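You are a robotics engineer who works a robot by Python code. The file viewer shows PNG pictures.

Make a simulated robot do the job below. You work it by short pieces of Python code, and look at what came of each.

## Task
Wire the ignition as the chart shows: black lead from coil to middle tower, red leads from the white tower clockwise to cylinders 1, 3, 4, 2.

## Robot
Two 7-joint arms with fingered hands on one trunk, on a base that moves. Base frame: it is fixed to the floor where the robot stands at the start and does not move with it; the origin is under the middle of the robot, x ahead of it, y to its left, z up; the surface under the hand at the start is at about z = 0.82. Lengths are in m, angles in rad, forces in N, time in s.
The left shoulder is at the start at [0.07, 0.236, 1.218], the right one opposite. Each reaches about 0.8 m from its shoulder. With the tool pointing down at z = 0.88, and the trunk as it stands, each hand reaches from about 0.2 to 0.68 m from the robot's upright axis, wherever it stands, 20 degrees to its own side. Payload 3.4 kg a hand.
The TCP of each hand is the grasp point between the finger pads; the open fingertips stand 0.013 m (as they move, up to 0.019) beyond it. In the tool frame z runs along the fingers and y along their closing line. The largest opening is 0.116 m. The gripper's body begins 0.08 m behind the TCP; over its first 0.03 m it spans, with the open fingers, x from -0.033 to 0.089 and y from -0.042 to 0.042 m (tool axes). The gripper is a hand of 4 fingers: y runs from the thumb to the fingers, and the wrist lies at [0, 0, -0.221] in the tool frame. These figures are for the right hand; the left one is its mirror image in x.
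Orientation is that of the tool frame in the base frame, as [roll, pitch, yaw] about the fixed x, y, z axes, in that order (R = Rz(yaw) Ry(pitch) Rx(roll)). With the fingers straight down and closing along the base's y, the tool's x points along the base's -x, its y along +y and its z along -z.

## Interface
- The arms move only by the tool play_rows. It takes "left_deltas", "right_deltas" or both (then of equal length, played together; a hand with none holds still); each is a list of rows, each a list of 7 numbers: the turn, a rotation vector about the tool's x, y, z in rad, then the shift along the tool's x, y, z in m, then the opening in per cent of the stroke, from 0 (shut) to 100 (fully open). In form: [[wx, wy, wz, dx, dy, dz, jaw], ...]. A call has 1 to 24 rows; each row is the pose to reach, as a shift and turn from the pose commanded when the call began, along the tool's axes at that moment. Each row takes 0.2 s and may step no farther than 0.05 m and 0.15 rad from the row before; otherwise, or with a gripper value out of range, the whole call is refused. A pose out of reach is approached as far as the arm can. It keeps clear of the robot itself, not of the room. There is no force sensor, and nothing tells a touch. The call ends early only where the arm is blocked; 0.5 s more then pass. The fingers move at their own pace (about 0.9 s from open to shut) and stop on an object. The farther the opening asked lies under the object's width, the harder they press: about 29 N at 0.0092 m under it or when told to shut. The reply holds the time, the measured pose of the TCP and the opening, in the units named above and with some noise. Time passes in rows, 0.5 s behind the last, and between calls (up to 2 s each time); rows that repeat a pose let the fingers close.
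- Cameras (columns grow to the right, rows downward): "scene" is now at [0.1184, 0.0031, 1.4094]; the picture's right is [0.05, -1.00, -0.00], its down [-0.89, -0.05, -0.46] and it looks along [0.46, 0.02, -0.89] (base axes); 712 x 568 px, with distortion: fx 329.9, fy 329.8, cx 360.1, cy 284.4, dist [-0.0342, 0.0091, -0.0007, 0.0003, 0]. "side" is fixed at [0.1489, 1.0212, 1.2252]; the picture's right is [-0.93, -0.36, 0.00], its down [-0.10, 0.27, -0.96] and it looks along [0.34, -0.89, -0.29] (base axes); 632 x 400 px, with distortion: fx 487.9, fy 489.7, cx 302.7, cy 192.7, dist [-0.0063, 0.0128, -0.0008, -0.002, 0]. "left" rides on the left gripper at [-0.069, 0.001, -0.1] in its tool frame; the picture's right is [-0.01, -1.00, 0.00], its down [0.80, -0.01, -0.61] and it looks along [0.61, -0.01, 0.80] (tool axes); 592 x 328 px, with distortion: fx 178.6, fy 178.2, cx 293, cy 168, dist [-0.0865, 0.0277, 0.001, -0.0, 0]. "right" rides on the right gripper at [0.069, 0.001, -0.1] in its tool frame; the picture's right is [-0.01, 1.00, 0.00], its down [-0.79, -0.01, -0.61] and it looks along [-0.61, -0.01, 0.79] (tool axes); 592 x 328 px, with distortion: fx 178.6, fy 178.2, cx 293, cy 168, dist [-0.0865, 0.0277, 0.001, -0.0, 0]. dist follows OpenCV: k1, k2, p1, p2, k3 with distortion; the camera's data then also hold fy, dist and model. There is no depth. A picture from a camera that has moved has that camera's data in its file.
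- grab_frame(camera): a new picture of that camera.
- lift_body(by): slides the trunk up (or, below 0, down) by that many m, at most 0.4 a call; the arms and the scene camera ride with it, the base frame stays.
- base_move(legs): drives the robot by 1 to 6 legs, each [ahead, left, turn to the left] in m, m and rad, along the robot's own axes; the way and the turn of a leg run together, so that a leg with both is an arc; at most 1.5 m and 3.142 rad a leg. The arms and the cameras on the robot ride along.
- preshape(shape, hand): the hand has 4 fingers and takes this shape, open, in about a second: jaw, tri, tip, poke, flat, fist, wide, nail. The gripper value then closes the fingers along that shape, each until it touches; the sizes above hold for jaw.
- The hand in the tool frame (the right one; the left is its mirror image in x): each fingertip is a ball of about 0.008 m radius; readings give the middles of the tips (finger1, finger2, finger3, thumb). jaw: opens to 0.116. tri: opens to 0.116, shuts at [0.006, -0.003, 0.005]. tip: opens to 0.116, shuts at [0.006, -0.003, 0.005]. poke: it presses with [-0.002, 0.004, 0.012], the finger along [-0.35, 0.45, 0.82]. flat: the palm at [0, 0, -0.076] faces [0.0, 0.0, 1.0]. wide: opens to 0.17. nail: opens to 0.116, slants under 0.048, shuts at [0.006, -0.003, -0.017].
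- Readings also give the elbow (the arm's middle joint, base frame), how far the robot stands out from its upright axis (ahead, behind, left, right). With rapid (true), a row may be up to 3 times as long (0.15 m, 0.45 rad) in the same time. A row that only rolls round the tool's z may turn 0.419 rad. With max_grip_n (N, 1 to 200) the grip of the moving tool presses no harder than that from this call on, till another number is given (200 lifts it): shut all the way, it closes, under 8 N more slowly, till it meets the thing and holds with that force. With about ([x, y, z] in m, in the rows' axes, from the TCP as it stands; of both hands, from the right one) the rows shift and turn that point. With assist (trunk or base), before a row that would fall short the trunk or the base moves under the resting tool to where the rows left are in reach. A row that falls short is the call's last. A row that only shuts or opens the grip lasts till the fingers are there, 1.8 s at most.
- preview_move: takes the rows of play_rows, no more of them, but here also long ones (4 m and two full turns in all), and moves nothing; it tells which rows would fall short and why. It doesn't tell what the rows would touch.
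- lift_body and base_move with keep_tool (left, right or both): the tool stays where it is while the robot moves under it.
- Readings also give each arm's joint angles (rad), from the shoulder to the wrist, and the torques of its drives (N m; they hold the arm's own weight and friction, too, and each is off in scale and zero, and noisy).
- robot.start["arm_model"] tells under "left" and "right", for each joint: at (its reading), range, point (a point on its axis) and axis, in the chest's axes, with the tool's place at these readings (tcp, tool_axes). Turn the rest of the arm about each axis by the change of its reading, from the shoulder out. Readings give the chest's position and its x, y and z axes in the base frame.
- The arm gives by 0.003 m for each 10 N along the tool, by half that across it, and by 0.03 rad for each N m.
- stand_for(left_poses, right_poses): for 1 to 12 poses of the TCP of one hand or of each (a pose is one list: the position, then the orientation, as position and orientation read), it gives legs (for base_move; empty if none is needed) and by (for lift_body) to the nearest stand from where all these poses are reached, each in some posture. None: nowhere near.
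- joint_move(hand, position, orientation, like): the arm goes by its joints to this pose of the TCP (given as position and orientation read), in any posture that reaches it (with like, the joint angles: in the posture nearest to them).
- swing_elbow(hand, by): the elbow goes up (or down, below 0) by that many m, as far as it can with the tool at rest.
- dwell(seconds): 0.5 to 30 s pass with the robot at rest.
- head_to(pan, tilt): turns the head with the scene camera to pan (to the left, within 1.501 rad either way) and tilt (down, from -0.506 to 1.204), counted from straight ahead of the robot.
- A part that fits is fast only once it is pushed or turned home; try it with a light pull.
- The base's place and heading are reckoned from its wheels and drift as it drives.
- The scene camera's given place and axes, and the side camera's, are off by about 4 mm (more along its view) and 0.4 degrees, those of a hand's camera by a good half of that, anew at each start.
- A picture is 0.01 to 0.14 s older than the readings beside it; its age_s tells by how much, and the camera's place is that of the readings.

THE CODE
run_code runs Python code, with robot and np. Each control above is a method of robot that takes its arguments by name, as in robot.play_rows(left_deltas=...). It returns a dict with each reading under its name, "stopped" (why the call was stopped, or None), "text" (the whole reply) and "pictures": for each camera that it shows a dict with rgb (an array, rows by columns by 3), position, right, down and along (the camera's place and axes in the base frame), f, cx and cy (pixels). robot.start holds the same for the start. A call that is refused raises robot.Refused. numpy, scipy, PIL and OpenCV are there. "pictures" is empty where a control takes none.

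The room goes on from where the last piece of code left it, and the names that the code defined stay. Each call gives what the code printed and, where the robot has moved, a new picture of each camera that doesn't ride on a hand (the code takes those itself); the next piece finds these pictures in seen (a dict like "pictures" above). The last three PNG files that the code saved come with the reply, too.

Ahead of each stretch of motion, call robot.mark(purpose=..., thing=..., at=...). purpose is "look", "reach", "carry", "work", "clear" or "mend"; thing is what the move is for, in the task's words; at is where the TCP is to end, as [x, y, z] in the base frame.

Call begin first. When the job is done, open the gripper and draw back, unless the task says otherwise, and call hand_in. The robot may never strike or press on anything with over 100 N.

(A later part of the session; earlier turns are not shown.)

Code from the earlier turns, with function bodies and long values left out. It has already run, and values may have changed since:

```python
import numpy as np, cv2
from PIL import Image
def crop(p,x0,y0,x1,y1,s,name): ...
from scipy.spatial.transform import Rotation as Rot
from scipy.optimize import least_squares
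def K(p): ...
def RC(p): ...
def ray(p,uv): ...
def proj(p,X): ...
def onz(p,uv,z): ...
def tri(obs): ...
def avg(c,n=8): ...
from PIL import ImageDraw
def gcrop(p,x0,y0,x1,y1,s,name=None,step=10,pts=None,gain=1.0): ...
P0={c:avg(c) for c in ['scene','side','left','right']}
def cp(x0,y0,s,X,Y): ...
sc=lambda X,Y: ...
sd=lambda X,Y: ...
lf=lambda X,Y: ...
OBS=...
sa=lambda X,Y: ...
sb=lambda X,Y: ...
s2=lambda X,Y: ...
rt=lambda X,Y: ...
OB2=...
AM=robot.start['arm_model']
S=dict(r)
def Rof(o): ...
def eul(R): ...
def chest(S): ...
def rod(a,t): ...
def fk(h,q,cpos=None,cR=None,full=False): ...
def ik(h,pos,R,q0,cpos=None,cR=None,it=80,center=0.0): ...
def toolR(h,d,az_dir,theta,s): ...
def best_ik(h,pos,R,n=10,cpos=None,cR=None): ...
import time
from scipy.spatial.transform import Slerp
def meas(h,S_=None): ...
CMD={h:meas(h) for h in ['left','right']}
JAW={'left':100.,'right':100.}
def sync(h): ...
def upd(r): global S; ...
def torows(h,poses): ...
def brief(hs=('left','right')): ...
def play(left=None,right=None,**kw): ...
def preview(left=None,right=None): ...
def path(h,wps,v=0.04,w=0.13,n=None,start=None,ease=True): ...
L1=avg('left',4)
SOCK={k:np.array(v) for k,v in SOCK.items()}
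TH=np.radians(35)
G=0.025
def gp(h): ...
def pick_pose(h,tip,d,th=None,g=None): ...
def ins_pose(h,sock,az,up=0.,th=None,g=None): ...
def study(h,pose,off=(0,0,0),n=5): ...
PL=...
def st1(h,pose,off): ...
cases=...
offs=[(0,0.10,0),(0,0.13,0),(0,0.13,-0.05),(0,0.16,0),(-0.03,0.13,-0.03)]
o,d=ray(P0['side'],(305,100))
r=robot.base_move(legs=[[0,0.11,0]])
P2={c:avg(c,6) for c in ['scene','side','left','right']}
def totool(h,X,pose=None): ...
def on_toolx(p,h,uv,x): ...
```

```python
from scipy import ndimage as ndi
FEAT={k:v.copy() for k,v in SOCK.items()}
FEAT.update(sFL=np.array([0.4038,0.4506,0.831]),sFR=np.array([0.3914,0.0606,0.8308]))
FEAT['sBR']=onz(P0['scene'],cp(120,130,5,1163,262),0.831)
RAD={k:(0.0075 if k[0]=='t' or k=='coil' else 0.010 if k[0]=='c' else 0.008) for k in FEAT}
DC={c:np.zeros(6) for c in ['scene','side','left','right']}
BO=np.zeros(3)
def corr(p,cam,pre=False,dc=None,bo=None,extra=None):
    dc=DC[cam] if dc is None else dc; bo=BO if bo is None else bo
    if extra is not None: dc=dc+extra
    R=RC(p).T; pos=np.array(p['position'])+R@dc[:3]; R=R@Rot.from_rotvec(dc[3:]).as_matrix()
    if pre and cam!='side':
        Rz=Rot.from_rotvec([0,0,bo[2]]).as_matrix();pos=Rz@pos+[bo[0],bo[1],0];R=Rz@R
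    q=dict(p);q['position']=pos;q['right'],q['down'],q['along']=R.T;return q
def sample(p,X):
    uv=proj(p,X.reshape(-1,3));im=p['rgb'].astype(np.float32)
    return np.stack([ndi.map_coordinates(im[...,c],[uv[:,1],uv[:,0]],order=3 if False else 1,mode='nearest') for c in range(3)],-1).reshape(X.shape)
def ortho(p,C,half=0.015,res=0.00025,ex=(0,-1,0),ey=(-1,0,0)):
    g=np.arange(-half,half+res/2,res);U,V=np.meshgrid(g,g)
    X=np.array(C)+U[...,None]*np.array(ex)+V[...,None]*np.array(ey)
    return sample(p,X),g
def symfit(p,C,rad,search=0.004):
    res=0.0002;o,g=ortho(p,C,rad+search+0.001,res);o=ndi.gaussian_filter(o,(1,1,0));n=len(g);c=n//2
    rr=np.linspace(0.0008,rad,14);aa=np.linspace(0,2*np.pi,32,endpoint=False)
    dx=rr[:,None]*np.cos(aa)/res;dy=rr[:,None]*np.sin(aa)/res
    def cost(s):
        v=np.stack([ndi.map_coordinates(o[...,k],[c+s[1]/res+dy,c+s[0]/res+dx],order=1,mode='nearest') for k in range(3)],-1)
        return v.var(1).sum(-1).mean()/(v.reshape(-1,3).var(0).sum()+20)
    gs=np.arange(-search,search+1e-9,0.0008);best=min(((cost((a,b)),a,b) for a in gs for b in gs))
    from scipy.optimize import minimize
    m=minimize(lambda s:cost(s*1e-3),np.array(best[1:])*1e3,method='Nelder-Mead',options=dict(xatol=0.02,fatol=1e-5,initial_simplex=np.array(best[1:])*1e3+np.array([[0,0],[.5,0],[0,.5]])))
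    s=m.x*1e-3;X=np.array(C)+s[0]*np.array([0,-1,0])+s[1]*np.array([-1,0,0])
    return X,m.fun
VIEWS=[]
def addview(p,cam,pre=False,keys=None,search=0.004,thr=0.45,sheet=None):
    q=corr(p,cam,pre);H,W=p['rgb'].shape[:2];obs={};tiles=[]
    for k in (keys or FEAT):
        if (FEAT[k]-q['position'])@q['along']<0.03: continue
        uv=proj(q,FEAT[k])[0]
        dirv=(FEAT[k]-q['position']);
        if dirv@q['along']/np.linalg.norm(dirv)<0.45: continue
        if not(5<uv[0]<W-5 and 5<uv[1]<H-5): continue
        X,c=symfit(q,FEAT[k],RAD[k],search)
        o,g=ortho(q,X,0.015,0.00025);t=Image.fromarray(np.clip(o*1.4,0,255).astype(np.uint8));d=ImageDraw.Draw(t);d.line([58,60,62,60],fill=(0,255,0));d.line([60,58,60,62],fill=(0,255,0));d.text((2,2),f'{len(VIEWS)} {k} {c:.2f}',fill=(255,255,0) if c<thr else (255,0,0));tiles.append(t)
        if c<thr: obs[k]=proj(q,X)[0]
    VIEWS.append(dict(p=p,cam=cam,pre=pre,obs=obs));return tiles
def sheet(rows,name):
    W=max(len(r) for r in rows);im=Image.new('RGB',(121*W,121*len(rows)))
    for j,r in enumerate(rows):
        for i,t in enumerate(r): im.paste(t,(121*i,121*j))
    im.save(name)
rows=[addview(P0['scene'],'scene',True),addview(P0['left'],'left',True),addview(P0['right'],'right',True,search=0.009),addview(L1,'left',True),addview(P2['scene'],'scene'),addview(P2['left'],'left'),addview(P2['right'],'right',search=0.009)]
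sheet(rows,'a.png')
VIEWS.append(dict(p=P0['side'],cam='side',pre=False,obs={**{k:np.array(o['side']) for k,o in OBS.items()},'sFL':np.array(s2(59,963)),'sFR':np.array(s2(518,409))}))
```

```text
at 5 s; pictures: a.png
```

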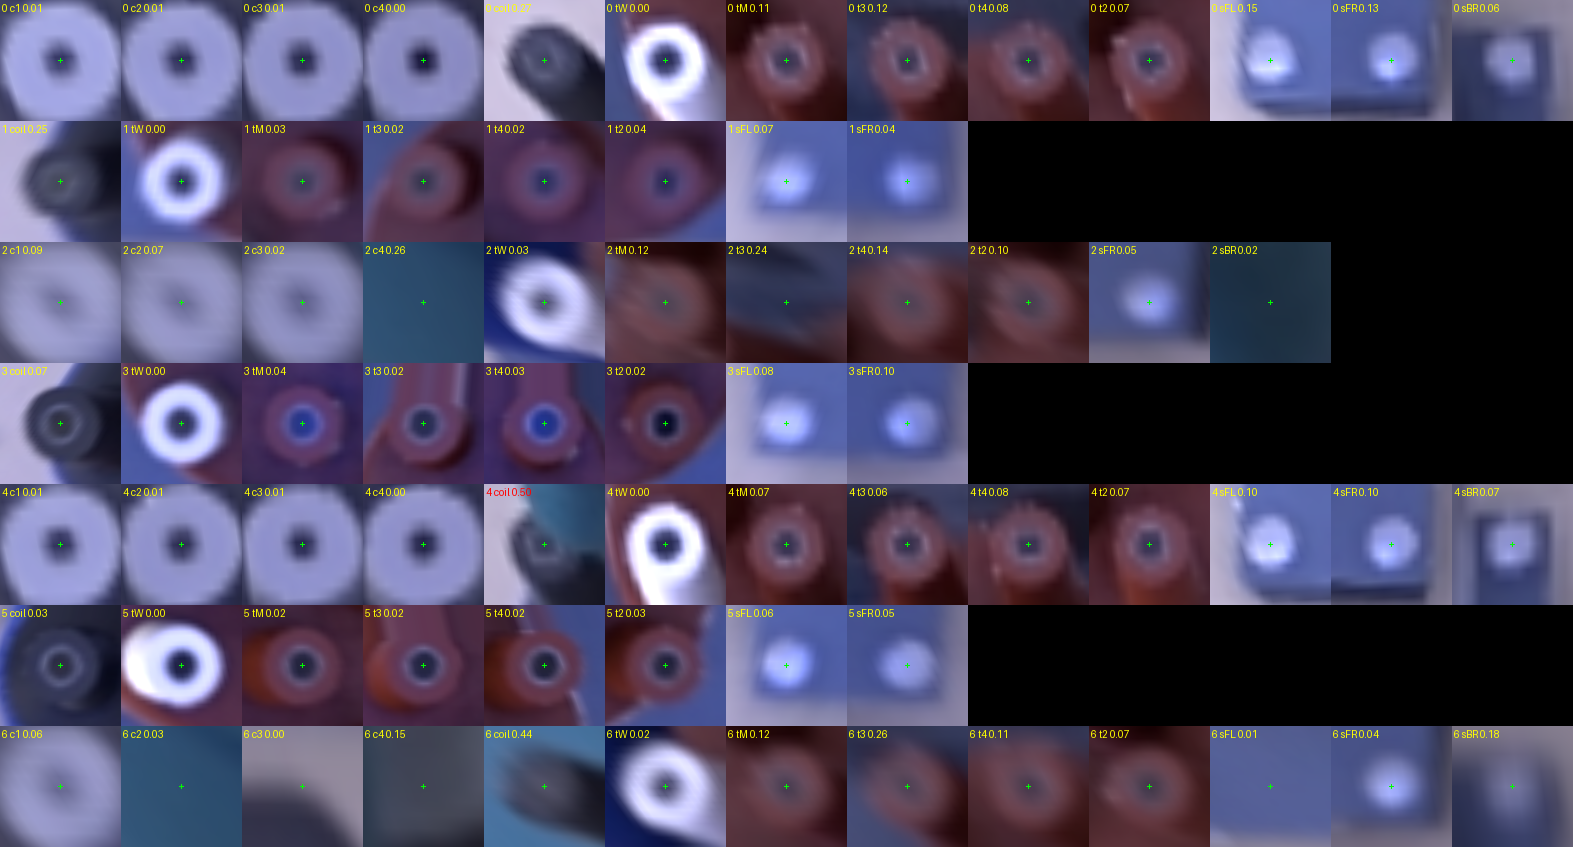

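```python
def drop(i,*ks):
    for k in ks: VIEWS[i]['obs'].pop(k,None)
drop(2,'c4','t3','sBR');drop(6,'c2','c3','c4','coil','t3','sFL','sBR');drop(3,'t3','t4');drop(5,'t3','t4')
CAMS=['scene','side','left','right']
def fastproj(q,X):
    c=(np.atleast_2d(X)-q['position'])@np.array([q['right'],q['down'],q['along']]).T
    x=c[:,0]/c[:,2];y=c[:,1]/c[:,2];r2=x*x+y*y;k1,k2,p1,p2,k3=q['dist']
    f=1+k1*r2+k2*r2*r2
    return np.c_[q['f']*(x*f+2*p1*x*y+p2*(r2+2*x*x))+q['cx'],q['fy']*(y*f+p1*(r2+2*y*y)+2*p2*x*y)+q['cy']]
def BA(verbose=True):
    global BO
    keys=list(FEAT);nv=len(VIEWS)
    x0=np.r_[np.concatenate([DC[c] for c in CAMS]),BO,np.concatenate([FEAT[k] for k in keys]),np.concatenate([v.get('ex',np.zeros(6)) for v in VIEWS])]
    def unpack(x):
        return {c:x[6*i:6*i+6] for i,c in enumerate(CAMS)},x[24:27],dict(zip(keys,x[27:27+3*len(keys)].reshape(-1,3))),x[27+3*len(keys):].reshape(-1,6)
    def res(x,rep=False):
        dc,bo,F,ex=unpack(x);out=[]
        for v,e in zip(VIEWS,ex):
            q=corr(v['p'],v['cam'],v['pre'],dc[v['cam']],bo,e);ks=list(v['obs'])
            if ks:
                d=fastproj(q,np.array([F[k] for k in ks]))-np.array([v['obs'][k] for k in ks])
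                w=np.array([0.4 if k[0]=='s' or v['cam']=='side' else 0.2 for k in ks])[:,None]
                out.append((d/w).ravel())
                if rep: print(v['cam'],len(ks),'rms',np.sqrt((d**2).mean()).round(2),'max',ks[np.abs(d).max(1).argmax()],np.abs(d).max().round(2),'ex',(e*1e3).round(1))
            out.append(e/np.array([3e-4]*3+[8e-4]*3))
        for c in CAMS:
            s=1 if c in('scene','side') else 0.55
            out.append(dc[c]/(s*np.array([.003,.003,.005,.005,.005,.005])))
        out.append(bo/np.array([.003,.003,.004]))
        tz=np.array([F[k][2] for k in ['tW','tM','t3','t4','t2']]);out.append((tz-tz.mean())/1e-4)
        cz=np.array([F[k][2] for k in ['c1','c2','c3','c4']]);out.append((cz-cz.mean())/1e-4)
        sz=np.array([F[k][2] for k in ['sFL','sFR','sBR']]);out.append((sz-sz.mean())/5e-4)
        return np.concatenate(out)
    sol=least_squares(res,x0,x_scale=1e-3,loss='soft_l1',f_scale=2.0,max_nfev=25)
    dc,bo,F,ex=unpack(sol.x)
    for c in CAMS: DC[c]=dc[c].copy()
    BO=bo.copy()
    for k in keys: FEAT[k]=F[k].copy()
    for v,e in zip(VIEWS,ex): v['ex']=e.copy()
    if verbose:
        res(sol.x,True);sd_=np.sqrt(np.diag(np.linalg.inv(sol.jac.T@sol.jac)));sdc,sbo,sF,_=unpack(sd_)
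        for c in CAMS: print(c,(DC[c]*1e3).round(1),'+-',(sdc[c]*1e3).round(1))
        print('bo',BO*1e3)
        for k in keys: print(k,FEAT[k],(sF[k]*1e3).round(1))
t0=time.time();BA();print(time.time()-t0)
```

```text
scene 13 rms 0.05 max coil 0.14 ex [ 0.   0.   0.  -0.2  0.2  0.3]
left 8 rms 0.11 max sFR 0.33 ex [ 0.1  0.1 -0.  -0.2  0.2  0.2]
right 8 rms 0.12 max sFR 0.33 ex [-0.1  0.2  0.1 -0.8 -0.6  0.4]
left 6 rms 0.13 max sFR 0.33 ex [-0.2  0.   0.2 -0.2  0.2 -0.5]
scene 12 rms 0.07 max sFL 0.16 ex [-0.  -0.  -0.   0.1 -0.1 -0.2]
left 6 rms 0.16 max sFR 0.45 ex [ 0.1 -0.1 -0.2  0.3 -0.3  0.2]
right 6 rms 0.12 max t2 0.22 ex [ 0.1 -0.2 -0.1  0.5  0.3 -0.4]
side 12 rms 0.14 max t2 0.34 ex [ 0.  -0.   0.   0.   0.1 -0. ]
scene [ 1.4 -2.3 -1.2 -3.5  1.9  0.8] +- [1.6 1.7 2.1 2.7 2.4 1.9]
side [ 1.9 -1.6  0.7  1.8  2.2 -1.4] +- [2.2 2.2 3.5 2.4 2.4 2.8]
left [-0.3  0.3 -0.1 -1.3  2.3 -0.1] +- [1.2 1.4 1.6 2.2 1.7 1.8]
right [ 0.5 -0.5  2.8 -3.2 -3.2 -0.2] +- [1.4 1.3 1.7 2.4 2.3 2. ]
bo [ 1.3879 -0.68    2.4103]
c1 [0.6333 0.3657 0.9443] [1.8 1.5 1.9]
c2 [0.6311 0.2857 0.9443] [1.8 1.4 1.9]
c3 [0.6288 0.2059 0.9443] [1.8 1.3 1.9]
c4 [0.6267 0.1261 0.9443] [1.8 1.4 1.9]
coil [0.4765 0.3997 0.9502] [1.5 1.4 1.8]
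tW [0.4323 0.2564 0.9506] [1.4 1.2 1.7]
tM [0.457  0.2302 0.9506] [1.4 1.2 1.7]
t3 [0.4831 0.2552 0.9506] [1.5 1.3 1.7]
t4 [0.4818 0.2042 0.9506] [1.5 1.2 1.7]
t2 [0.431  0.2056 0.9506] [1.4 1.2 1.7]
sFL [0.402  0.4471 0.8332] [1.5 1.6 2. ]
sFR [0.3918 0.0578 0.8333] [1.6 1.3 2.1]
sBR [0.6909 0.05   0.8332] [2.6 1.7 2.1]
3.860076427459717
at 5 s; pictures: none, as the robot has not moved
```

```python
def cv(i): v=VIEWS[i];return corr(v['p'],v['cam'],v['pre'],extra=v.get('ex'))
def topmap(q,x0,x1,y0,y1,z,res=0.0005,name=None,gain=1.3,pts=None,step=0.02):
    ys=np.arange(y1,y0,-res);xs=np.arange(x1,x0,-res);Y,X=np.meshgrid(ys,xs)
    P3=np.stack([X,Y,np.full_like(X,z)],-1);uv=fastproj(q,P3.reshape(-1,3)).reshape(X.shape+(2,)).astype(np.float32)
    o=cv2.remap(q['rgb'],uv[...,0],uv[...,1],cv2.INTER_CUBIC)
    im=Image.fromarray(np.clip(o*gain,0,255).astype(np.uint8));d=ImageDraw.Draw(im)
    for y in np.arange(np.ceil(y0/step)*step,y1,step):
        u=(y1-y)/res;d.line([u,0,u,6],fill=(255,255,0));d.text((u-10,7),f'{y:.2f}',fill=(255,255,0))
    for x in np.arange(np.ceil(x0/step)*step,x1,step):
        v=(x1-x)/res;d.line([0,v,6,v],fill=(255,255,0));d.text((8,v-5),f'{x:.2f}',fill=(255,255,0))
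    for p in (pts or []):
        u=(y1-p[1])/res;v=(x1-p[0])/res;rr=(p[3] if len(p)>3 else 0.001)/res;d.ellipse([u-rr,v-rr,u+rr,v+rr],outline=(0,255,0))
    if name: im.save(name)
    return im
for k,o in OB2.items():
    if k[0]!='s':
        X,r=tri([(corr(P0[c],c,True),np.array(uv)) for c,uv in o.items()]); print(k,X,r)
a=topmap(cv(4),0.21,0.40,0.05,0.50,0.831,0.0003);b=topmap(cv(5),0.21,0.40,0.05,0.50,0.831,0.0003)
Image.fromarray(np.vstack([a,b])).save('a.png')
topmap(cv(4),0.19,0.40,-0.40,0.05,0.831,0.0003,'b.png')
```

```text
A_Ltip [0.304  0.4662 0.8303] [array([ 0. , -0.1]), array([0.1, 0.1])]
B_Ltip [0.3216 0.211  0.8305] [array([ 0.3, -0.4]), array([-0.1,  0.3]), array([-1.3,  1.1]), array([-0.2,  0.9])]
K_Ltip [0.2917 0.3602 0.83  ] [array([0.3, 0.2]), array([-0.6, -0. ]), array([-0.1,  0.3])]
C_Ltip [0.2553 0.2885 0.8311] [array([-0.1, -0. ]), array([-0.3,  0.1]), array([0.1, 0.1])]
A_Rtip [ 0.361  -0.0715  0.8314] [array([0.1, 0.1]), array([0.1, 0.1])]
B_Rtip [ 0.3098 -0.3268  0.8335] [array([-0.6, -0.2]), array([-0.6, -0.3])]
D_near [ 0.2209 -0.351   0.8313] [array([0.1, 0.7]), array([-0.4, -0.1])]
at 5 s; pictures: a.png, b.png
```

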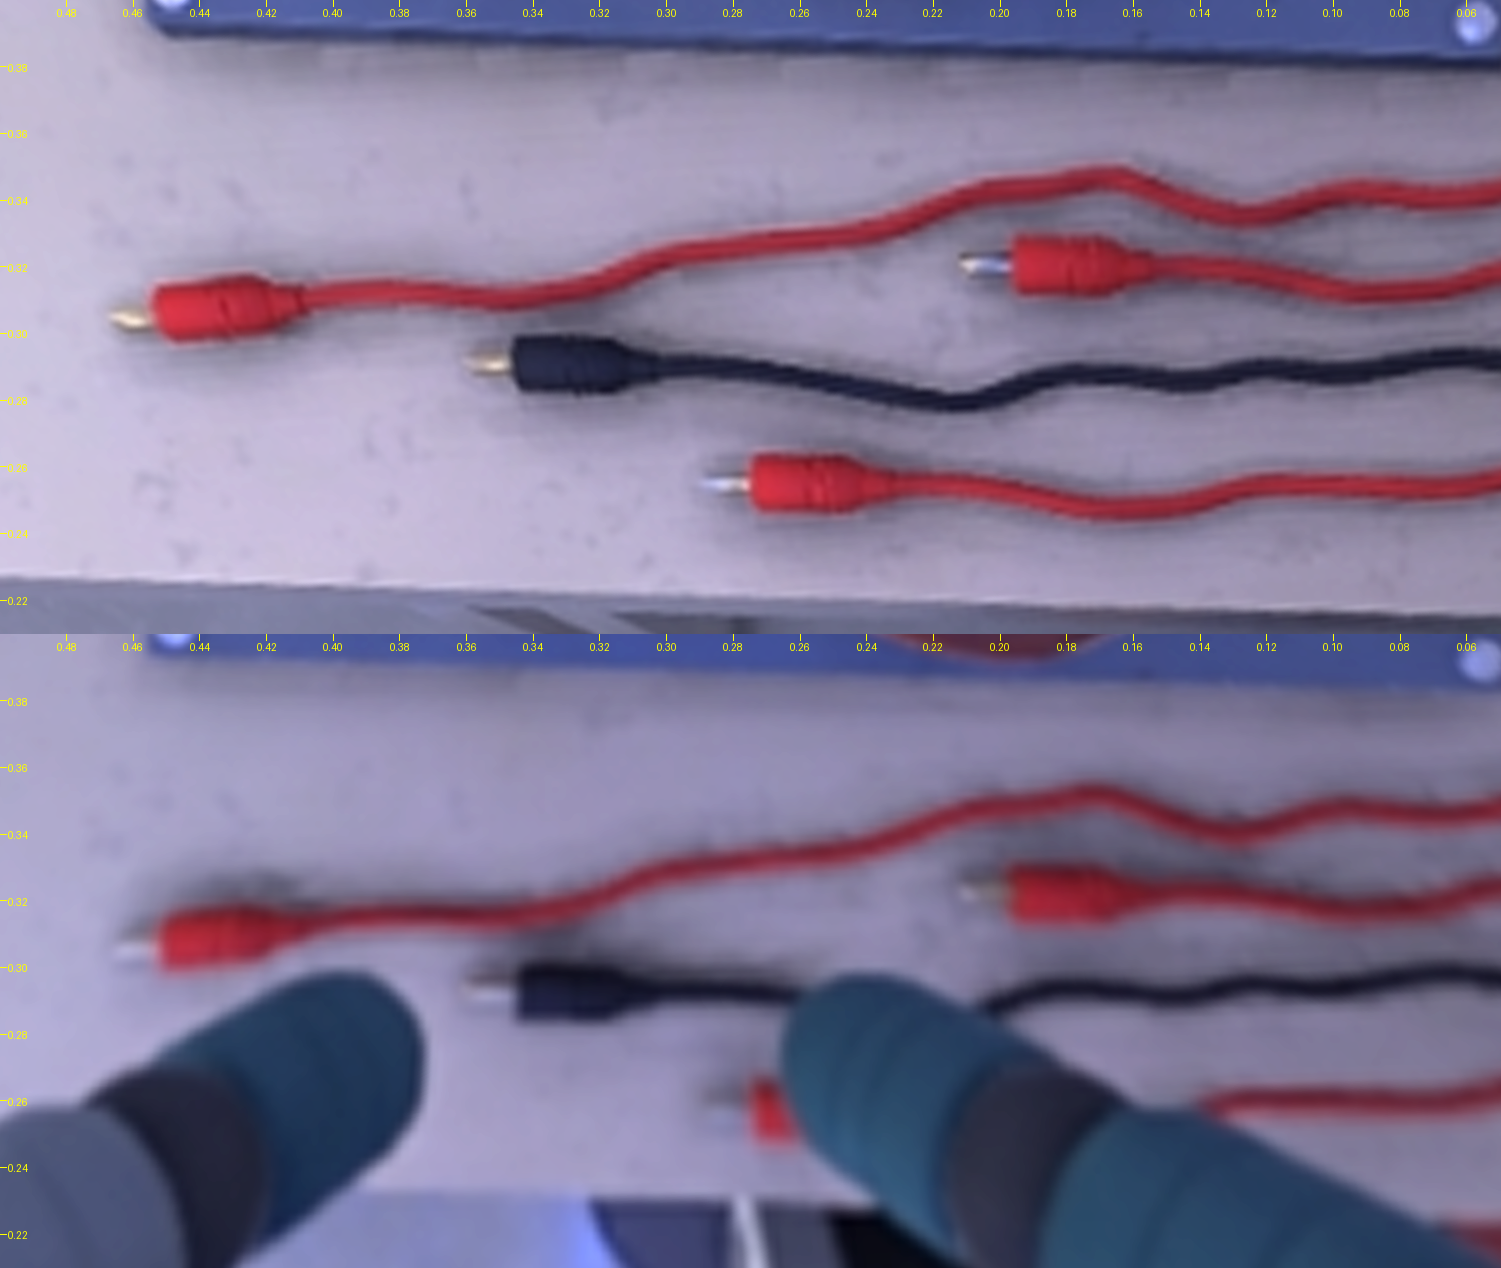

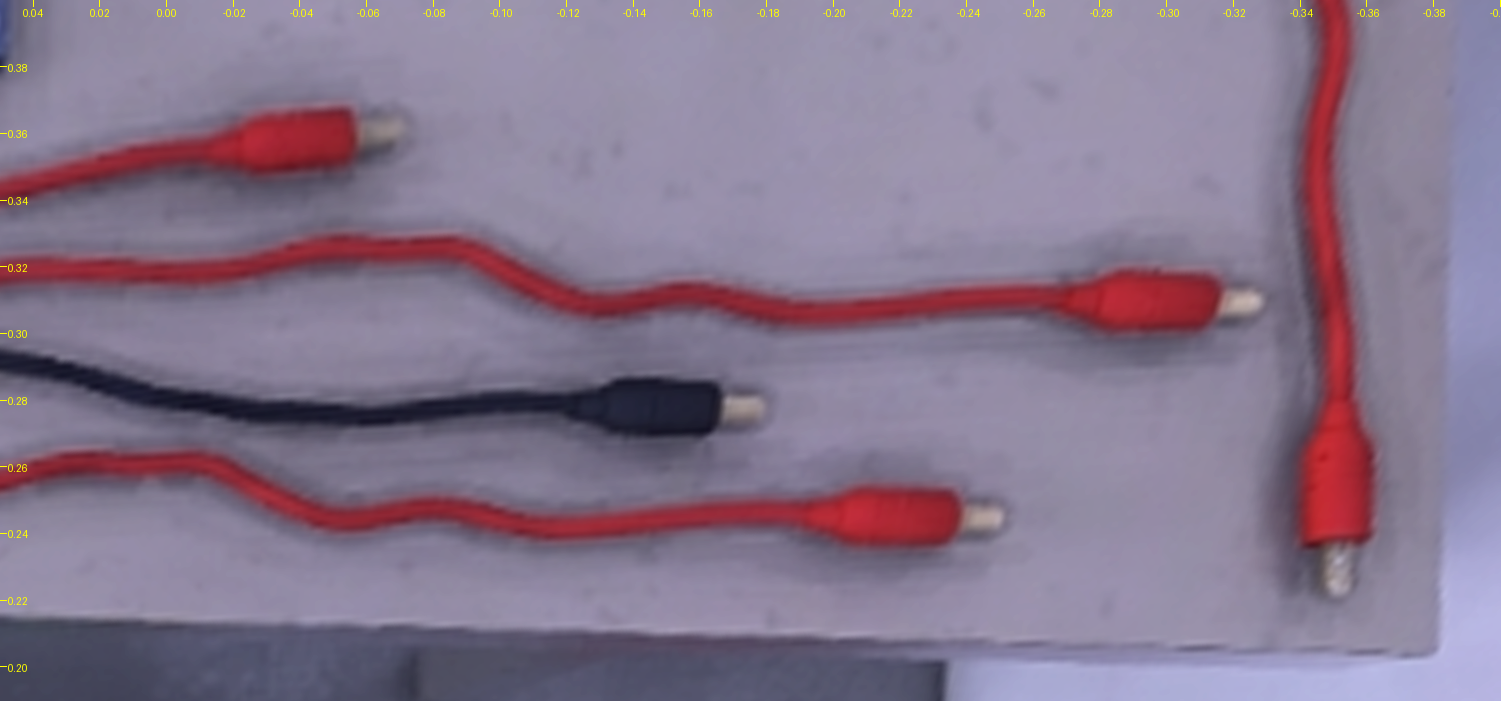

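```python
TH=np.radians(29);G=0.0225;PIN=0.0150
def pick_pose(h,tip,d,th=None,g=None):
    th=th or TH; g=g or G
    d=np.array(d,float);d/=np.linalg.norm(d)
    R=toolR(h,d,[0,0,-1],th,1); return np.array(tip)-d*(PIN+g)-R@gp(h),R
ZP=0.8305
PL={'K_L':([0.2917,0.3605,ZP],[0.02,1,0]),'A_L':([0.304,0.4665,ZP],[-0.11,1,0]),'B_L':([0.321,0.2115,ZP],[0,1,0]),'C_L':([0.2553,0.289,ZP],[0,1,0]),
'K_R':([0.2775,-0.1795,ZP],[-0.02,-1,0]),'A_R':([0.361,-0.072,ZP],[0.11,-1,0]),'B_R':([0.3095,-0.3285,ZP],[-0.02,-1,0]),'C_R':([0.2448,-0.251,ZP],[0,-1,0]),'D_N':([0.2215,-0.351,ZP],[-1,0.01,0])}
for k in PL:
    h='left' if k[-1]=='L' else 'right'
    print(k,[(lambda b:b and b[0])(st1(h,pick_pose(h,*PL[k],th=np.radians(t)),np.zeros(3))) for t in (29,32)])
pp,Rp=pick_pose('left',*PL['K_L'])
hov=pp-Rp[:,2]*0.035+[0,0,0.015]
Rm=Slerp([0,1],Rot.from_matrix([CMD['left'][1],Rp]))(0.55).as_matrix()
ps=path('left',[(np.array([0.315,0.305,0.985]),Rm,23),(hov,Rp,22)]);print(len(ps))
print(preview(left=ps+[(pp,Rp,22)]))
```

```text
K_L [0.17, 0.19]
A_L [0.14, 0.15]
B_L [0.0, 0.03]
C_L [0.12, 0.16]
K_R [0.15, 0.17]
A_R [0.1, 0.14]
B_R [0.08, 0.1]
C_R [0.08, 0.11]
D_N [0.09, 0.12]
14
every row is in reach
left fingertips at the last pose, as now bent (base frame): [[0.27, 0.341, 0.865], [0.269, 0.322, 0.832], [0.315, 0.322, 0.832], [0.315, 0.34, 0.865]]
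at 5 s; pictures: scene, side
```

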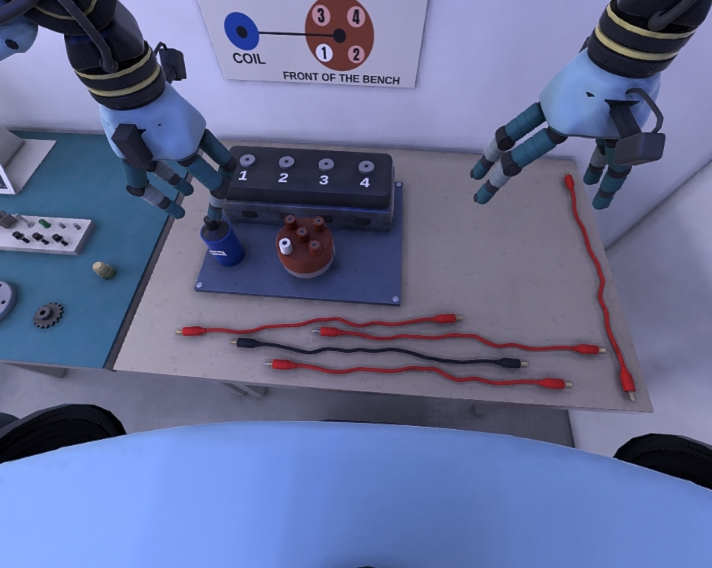

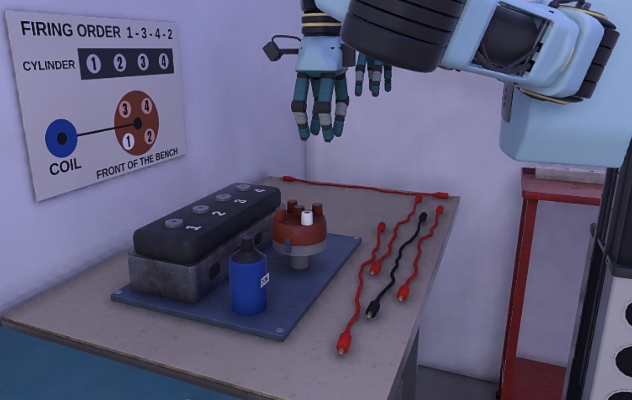

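```python
robot.mark(purpose="reach",thing="black lead's left plug",at=pp.tolist())
r=play(left=ps);brief(['left']);print(S['left_fingertips'])
def snap(*cams,n=4):
    out={c:avg(c,n) for c in cams}
    return out
Q=snap('left','scene','side')
gcrop(Q['left'],0,0,592,328,2.4,'a.png',step=50,gain=1.3)
gcrop(Q['side'],300,200,500,400,5,'b.png',step=20,gain=1.4)
sheet([addview(Q['left'],'left')],'c.png')
```

```text
left p [0.2928 0.2957 0.8821] err mm [ 2.4 -1.5  0.6] rot [ 0.007  0.001 -0.001] gap 0.0264 q [1.553, -0.01, -2.325, 1.834, -1.503, 1.88, 1.854] elb [0.3448, 0.3187, 1.1922]
t 9.0 chest [0.0042, 0.1069, 1.2188] stopped None
[[-0.0193, 0.0221, 0.0048], [0.0193, 0.0222, 0.0054], [0.0187, -0.0208, 0.0053], [-0.0192, -0.0207, 0.0033]]
at 9 s; pictures: scene, side, a.png, b.png, c.png
```

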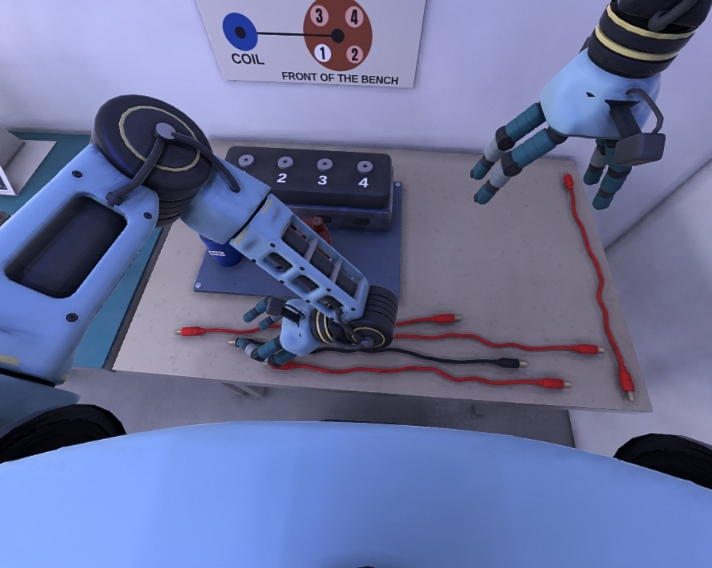

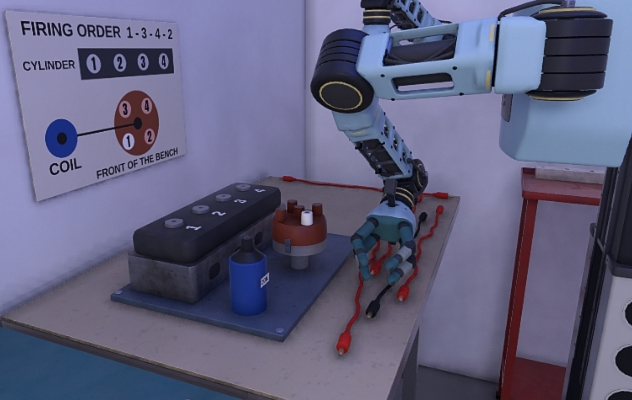

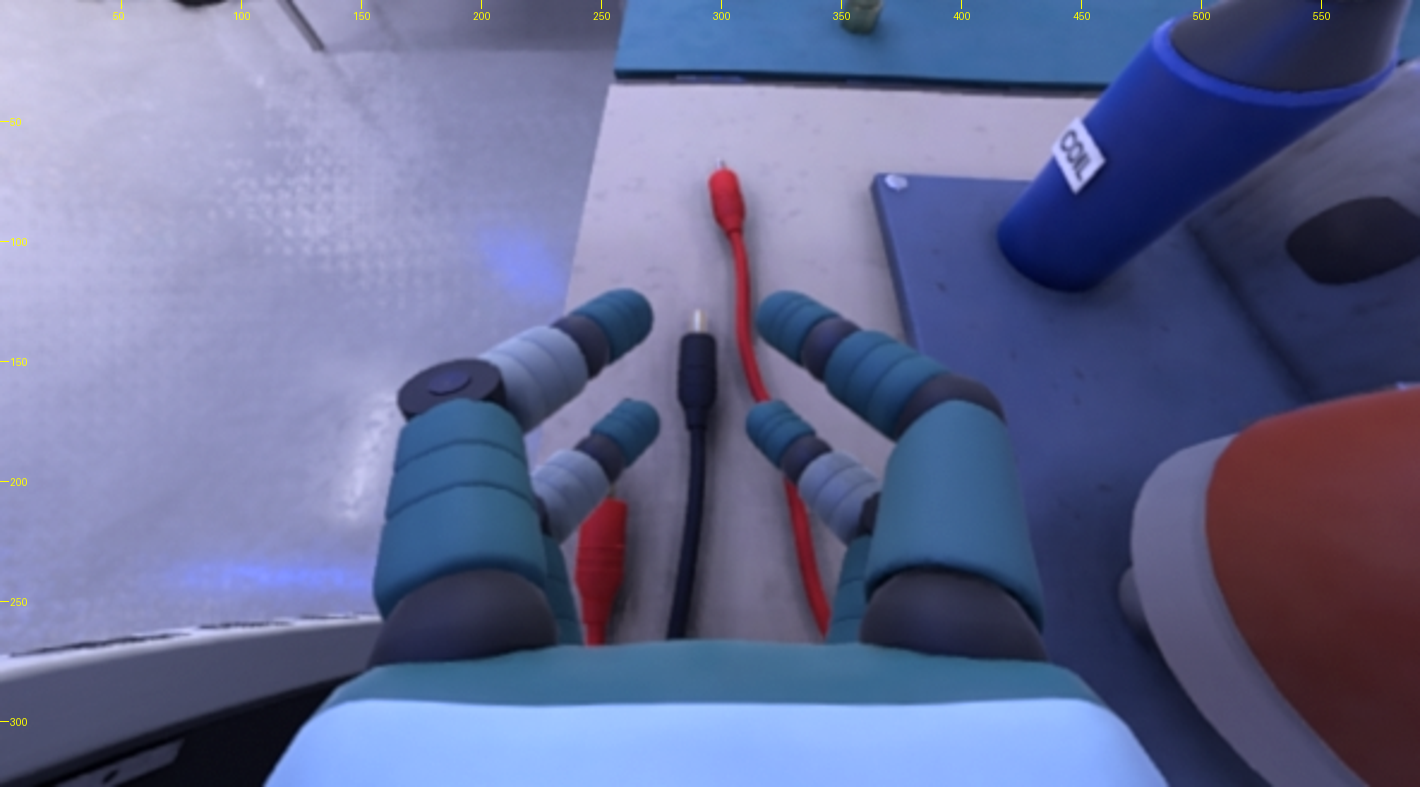

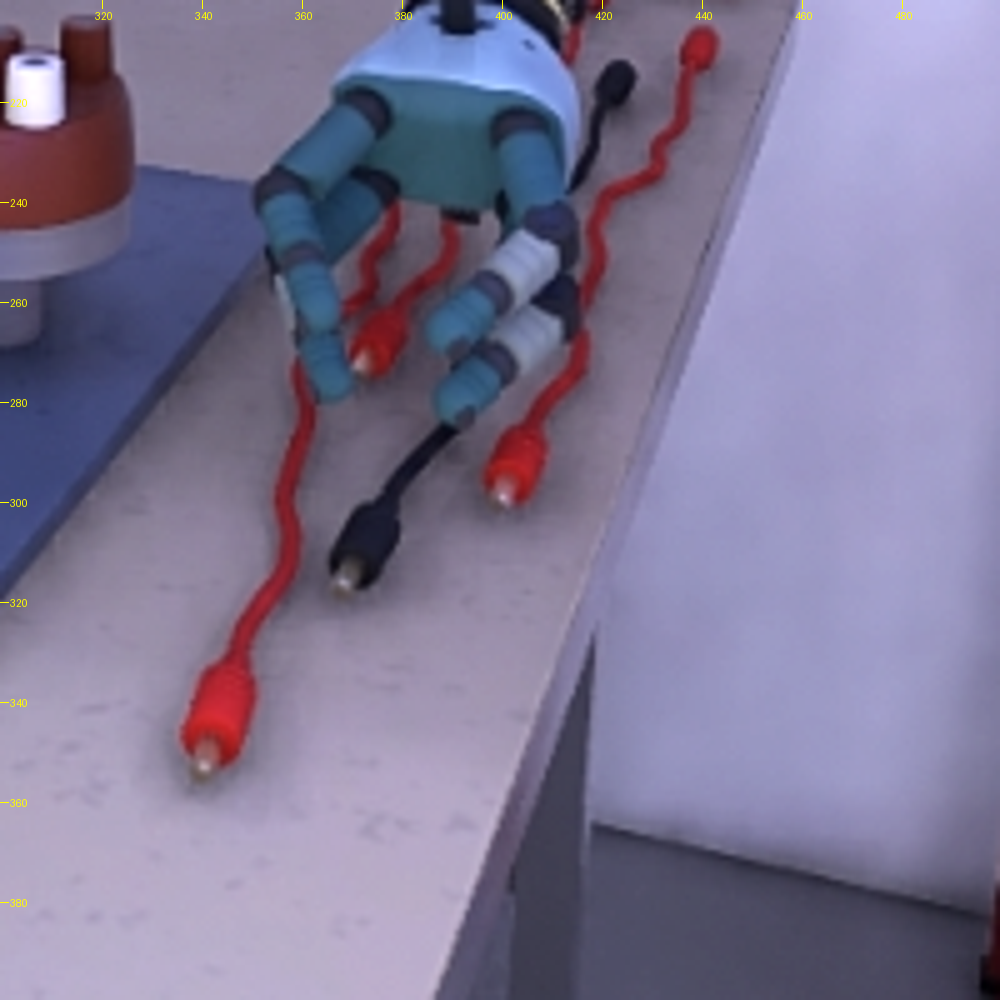

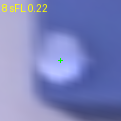

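```python
qL=corr(Q['left'],'left')
a=topmap(qL,0.265,0.33,0.28,0.375,ZP,0.0001,gain=2.0,step=0.005)
a.save('a.png')
gcrop(Q['left'],260,115,330,195,12,'b.png',gain=2.0,step=5)
```

```text
at 9 s; pictures: a.png, b.png
```

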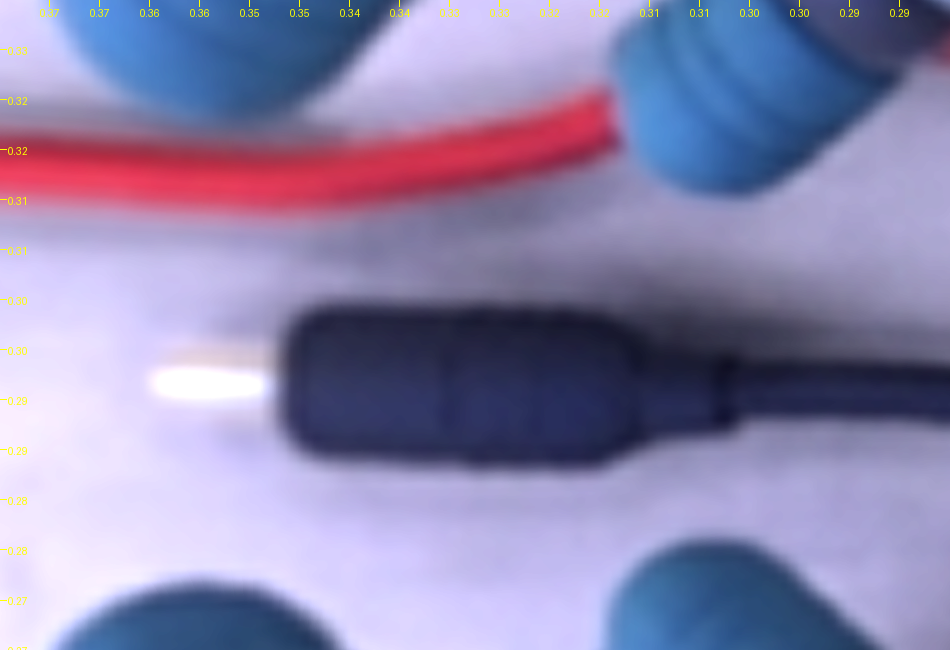

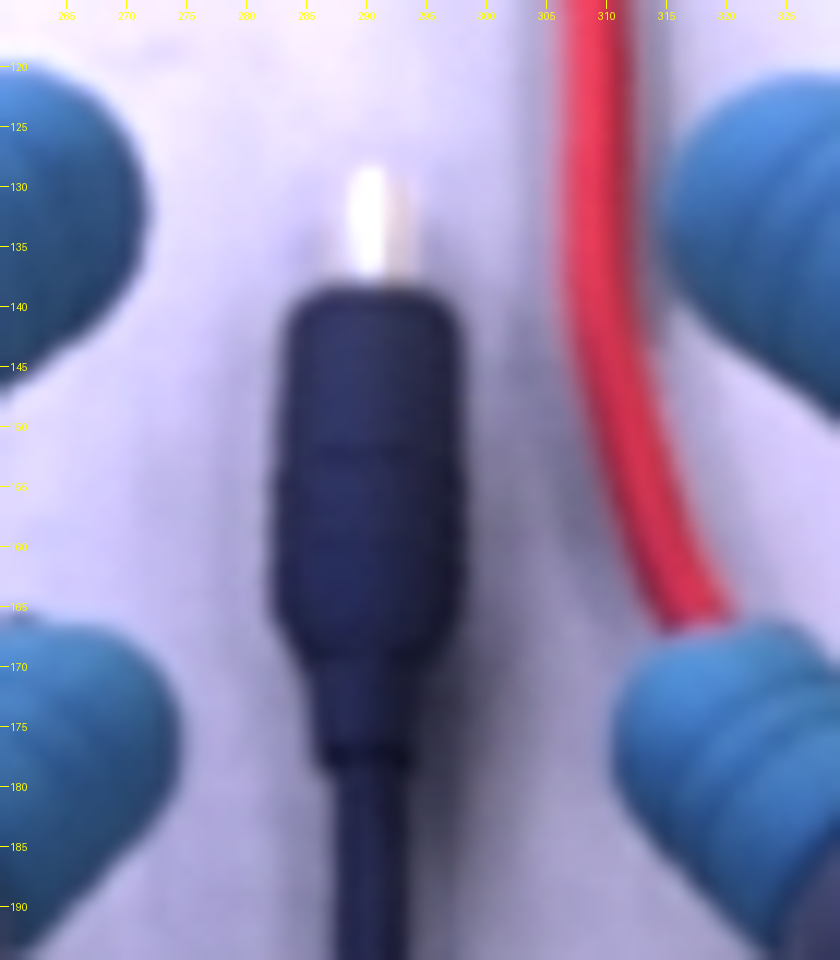

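```python
from scipy.spatial import ConvexHull
SH=dict(r=0.0083,L=0.027,pin=0.0145,rp=0.0035)
def basis(d):
    a=np.cross(d,[0.3,0.5,0.81]);a/=np.linalg.norm(a);return a,np.cross(d,a)
def parts(sh):
    r,L,pin,rp=sh['r'],sh['L'],sh['pin'],sh['rp']
    # s runs from the boot's face toward the cable
    return {'boot':[(0,r-0.0012),(0.0012,r-0.0002),(0.016,r-0.0002),(0.018,r),(L,r),(L+0.003,r-0.001),(L+0.006,0.005)],
            'pin':[(-pin,rp*0.45),(-pin+0.0015,rp*0.9),(-pin+0.003,rp),(0,rp)],
            'rel':[(L+0.006,0.0048),(L+0.016,0.004)]}
ANG=np.linspace(0,2*np.pi,48,endpoint=False)
def ringpts(F,d,prof):
    a,b=basis(d);c=np.cos(ANG)[:,None]*a+np.sin(ANG)[:,None]*b
    return np.concatenate([F-d*s+c*r for s,r in prof])
def inside(poly,pts,m=0.):
    return np.array([cv2.pointPolygonTest(poly.astype(np.float32),(float(u),float(v)),True)>-m for u,v in pts],bool)
def fingerpolys(q,St):
    out=[]
    for h in ['left','right']:
        p,R=meas(h,St)
        for t in St[h+'_fingertips']:
            t=np.array(t);sg=np.sign(t[1]);kn=np.array([t[0],sg*(0.043+0.4*abs(t[1])),-0.030]);bs=np.array([t[0],sg*0.03,-0.077])
            e=t+(t-kn)/np.linalg.norm(t-kn)*0.002
            for a,b,ra,rb in((e,kn,0.0078,0.011),(kn,bs,0.011,0.012)):
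                A=p+R@a;B=p+R@b;pts=[]
                if min((A-q['position'])@q['along'],(B-q['position'])@q['along'])<0.02: continue
                for C,rr in((A,ra),(B,rb)):
                    v=C-q['position'];v/=np.linalg.norm(v);e1,e2=basis(v);pts.append(C+rr*(np.cos(ANG)[:,None]*e1+np.sin(ANG)[:,None]*e2))
                uv=fastproj(q,np.concatenate(pts))
                if np.abs(uv).max()<3000: out.append((uv[ConvexHull(uv).vertices],A,B))
    return out
def outline(q,F,d,sh,use=('boot','pin','rel'),occ=None):
    pr=parts(sh);H={}
    for k in pr:
        uv=fastproj(q,ringpts(F,d,pr[k]));H[k]=(uv,ConvexHull(uv).vertices)
    out=[]
    for k in use:
        uv,hv=H[k];poly=uv[hv];nx=np.roll(hv,-1);seg=uv[nx]-uv[hv];ln=np.linalg.norm(seg,axis=1);cs=np.r_[0,np.cumsum(ln)]
        t=np.arange(0,cs[-1],0.8);i=np.searchsorted(cs,t,side='right')-1;f=(t-cs[i])/ln[i]
        P=poly[i]+seg[i]*f[:,None];N=np.c_[seg[i,1],-seg[i,0]]/ln[i,None]
        ok=np.ones(len(P),bool)
        for k2 in H:
            if k2!=k: ok&=~inside(H[k2][0][H[k2][1]],P,1.0)
        if k=='rel': ok&=~((hv[i]>=len(ANG))&(nx[i]>=len(ANG)))
        for o in occ or []: ok&=~inside(o,P,1.3)
        out.append((k,hv[i][ok],nx[i][ok],f[ok],P[ok],N[ok]))
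    return out
def edges(q,P,N,rng):
    im=q.setdefault('_f',ndi.gaussian_filter(q['rgb'].astype(np.float32),(0.4,0.4,0)))
    t=np.arange(-rng-.6,rng+.61,0.15);X=P[:,None]+N[:,None]*t[None,:,None]
    v=cv2.remap(im,X[...,0].astype(np.float32),X[...,1].astype(np.float32),cv2.INTER_CUBIC)
    g=np.linalg.norm(v[:,8:]-v[:,:-8],axis=-1);tt=t[4:-4]
    gw=g*np.exp(-0.5*(tt/(rng*0.9))**2);j=gw.argmax(1);ok=(j>0)&(j<len(tt)-1)
    m=np.abs(tt[None]-tt[j][:,None])<1.0;gg=np.maximum(g-0.6*g[np.arange(len(j)),j][:,None],0)*m
    return (gg*tt).sum(1)/(gg.sum(1)+1e-9),g[np.arange(len(j)),j]*ok
def fitplug(views,F,d,sh=None,free=(),prior=None,rngs=(3,2.2,1.6,1.3,1.3),verbose=True):
    """views: dicts with q, use, occ, T (maps the fit's frame to the base frame), w"""
    sh=dict(sh or SH);F=np.array(F,float);d=np.array(d,float)/np.linalg.norm(d)
    for rng in rngs:
        a,b=basis(d);M=[]
        for v in views:
            q=v['q']
            for k,i0,i1,f,P,N in outline(q,F,d,sh,v.get('use',('boot','pin','rel')),v.get('occ')):
                if len(P)==0: continue
                off,g=edges(q,P,N,rng);w=np.clip(g/40,0,1)*(g>8)*v.get('w',1)
                M.append((q,k,i0,i1,f,P+N*off[:,None],N,w))
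        def un(x):
            dd=d+a*x[3]+b*x[4];s=dict(sh)
            for n,k in enumerate(free): s[k]=sh[k]+x[5+n]*1e-3
            return F+x[:3]*1e-3,dd/np.linalg.norm(dd),s
        def res(x):
            F2,d2,s=un(x);pr=parts(s);out=[]
            for q,k,i0,i1,f,T,N,w in M:
                uv=fastproj(q,ringpts(F2,d2,pr[k]));P=uv[i0]*(1-f[:,None])+uv[i1]*f[:,None]
                out.append(((P-T)*N).sum(1)*w/0.5)
            out.append(x[:3]/10);out.append(x[3:5]/0.5);out.append(x[5:]/3)
            if prior: out.append(prior(F2,d2))
            return np.concatenate(out)
        sol=least_squares(res,np.zeros(5+len(free)),loss='soft_l1',f_scale=0.7,diff_step=None,x_scale=[1,1,1,.05,.05]+[1]*len(free))
        F,d,sh=un(sol.x)
    sd_=np.sqrt(np.diag(np.linalg.inv(sol.jac.T@sol.jac)))
    if verbose: print('F',F,'d',d,'sd',sd_.round(2),'rms',np.sqrt(np.mean(sol.fun**2)).round(2),{k:round(sh[k],5) for k in free})
    return F,d,sh
def overlay(views,F,d,name,sh=None,size=420,half=0.036,extra=None,gain=1.5,C=None):
    tiles=[]
    for v in views:
        q=v['q'];C_=F-d*0.01 if C is None else C;c=fastproj(q,C_)[0];hp=half*q['f']/((C_-q['position'])@q['along']);s=size/(2*hp)
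        A=np.array([[s,0,size/2-s*c[0]],[0,s,size/2-s*c[1]]]);o=cv2.warpAffine(q['rgb'],A,(size,size),flags=cv2.INTER_CUBIC)
        im=Image.fromarray((255*(o/255.)**(1/gain)).astype(np.uint8));dr=ImageDraw.Draw(im)
        for k,i0,i1,f,P,N in outline(q,F,d,sh or SH,occ=v.get('occ')):
            for u in P@A[:,:2].T+A[:,2]: dr.ellipse([u[0]-.7,u[1]-.7,u[0]+.7,u[1]+.7],fill=(0,255,0))
        for X in (extra if extra is not None else []):
            for u in fastproj(v.get('qb',q),X)@A[:,:2].T+A[:,2]: dr.ellipse([u[0]-.7,u[1]-.7,u[0]+.7,u[1]+.7],fill=(255,255,0))
        tiles.append(np.array(im))
    while len(tiles)%3 and len(tiles)>3: tiles.append(np.zeros_like(tiles[0]))
    Image.fromarray(np.vstack([np.hstack(tiles[i:i+3]) for i in range(0,len(tiles),3)])).save(name)
vs=[dict(q=qL,use=('boot','rel')),dict(q=cv(5),use=('boot',)),dict(q=cv(4),use=('boot','pin')),dict(q=cv(0),use=('boot','pin')),dict(q=corr(Q['side'],'side'),use=('boot',)),dict(q=cv(1),use=('boot',))]
F,d,sh=fitplug(vs,[0.2915,0.345,ZP],[0.02,1,0],free=('r','L','pin'))
overlay(vs,F,d,'a.png',sh)
```

```text
F [0.2918 0.3448 0.828 ] d [ 0.0297  0.9995 -0.0104] sd [0.1  0.26 0.34 0.01 0.02 0.05 0.44 0.68] rms 0.42 {'r': np.float64(0.00839), 'L': np.float64(0.02713), 'pin': np.float64(0.00877)}
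at 9 s; pictures: a.png
```

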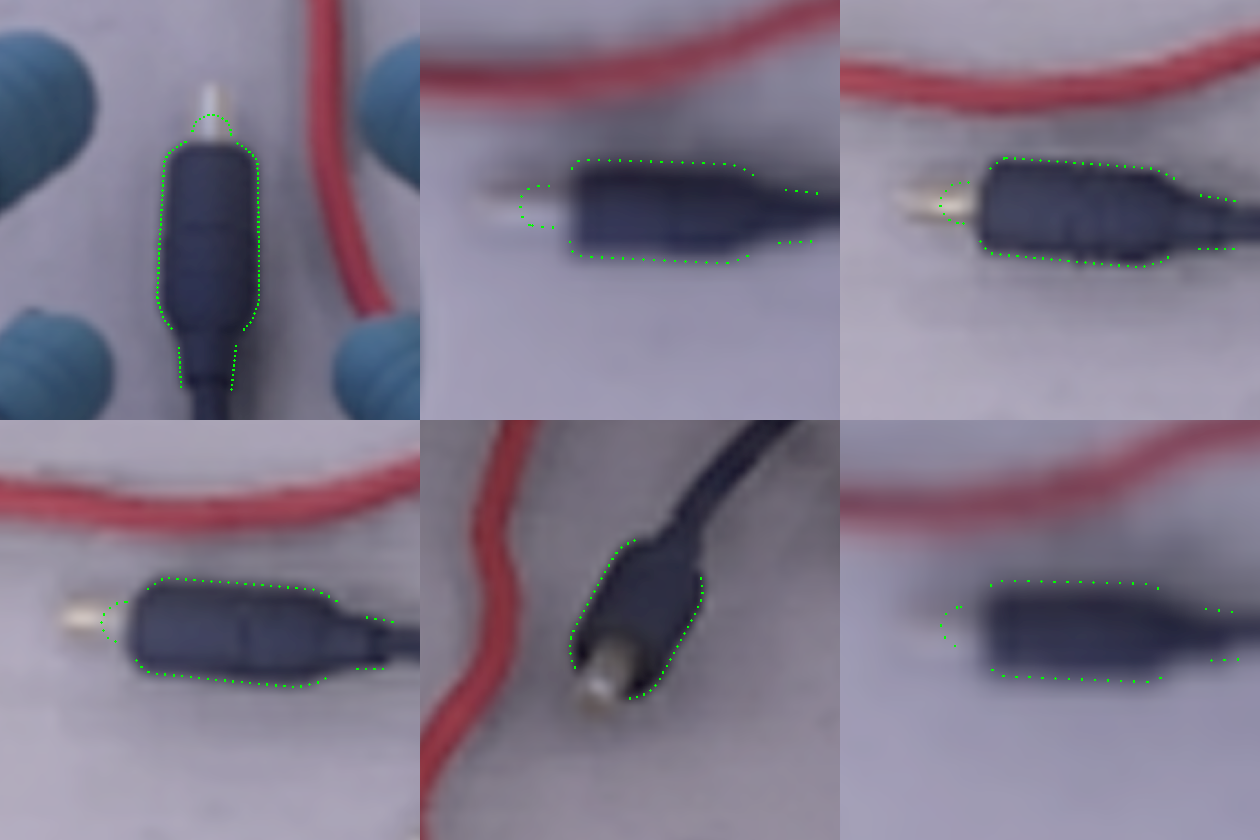

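```python
SH.update(r=0.0083,L=0.027,pin=0.0145)
def pick_F(h,F,d,th=None,g=None):
    th=th or TH; g=g or G
    d=np.array([d[0],d[1],0.]);d/=np.linalg.norm(d)
    R=toolR(h,d,[0,0,-1],th,1); return np.array(F)-d*g-R@gp(h),R
sync('left')
pp,Rp=pick_F('left',[0.2910,0.3448,0.8292],[0.03,1,0])
JAW['left']=19
ps=path('left',[(pp-Rp[:,2]*0.016+[0,0,0.001],Rp,19),(pp,Rp,19)],v=0.012)
r=play(left=ps);brief(['left']);print(S['left_fingertips'])
p,R=meas('left');print('tips',[(p+R@np.array(t)).round(4) for t in S['left_fingertips']])
Q=snap('left','side')
gcrop(Q['left'],220,90,370,220,7,'a.png',step=10,gain=1.4)
gcrop(Q['side'],320,250,440,350,8,'b.png',step=20,gain=1.4)
```

```text
left p [0.2882 0.3286 0.8491] err mm [-2.3  1.5  0.9] rot [-0.003  0.002 -0.002] gap 0.0213 q [1.508, 0.035, -2.421, 1.843, -1.599, 1.798, 1.855] elb [0.3414, 0.3327, 1.1816]
t 10.3 chest [0.0042, 0.1069, 1.2188] stopped None
[[-0.0188, 0.0194, 0.0044], [0.0194, 0.0189, 0.0057], [0.0191, -0.0189, 0.0057], [-0.0196, -0.0198, 0.0053]]
tips [array([0.2693, 0.3422, 0.8634]), array([0.2691, 0.3247, 0.8294]), array([0.3069, 0.3237, 0.8296]), array([0.3085, 0.3421, 0.8636])]
at 10 s; pictures: scene, side, a.png, b.png
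```

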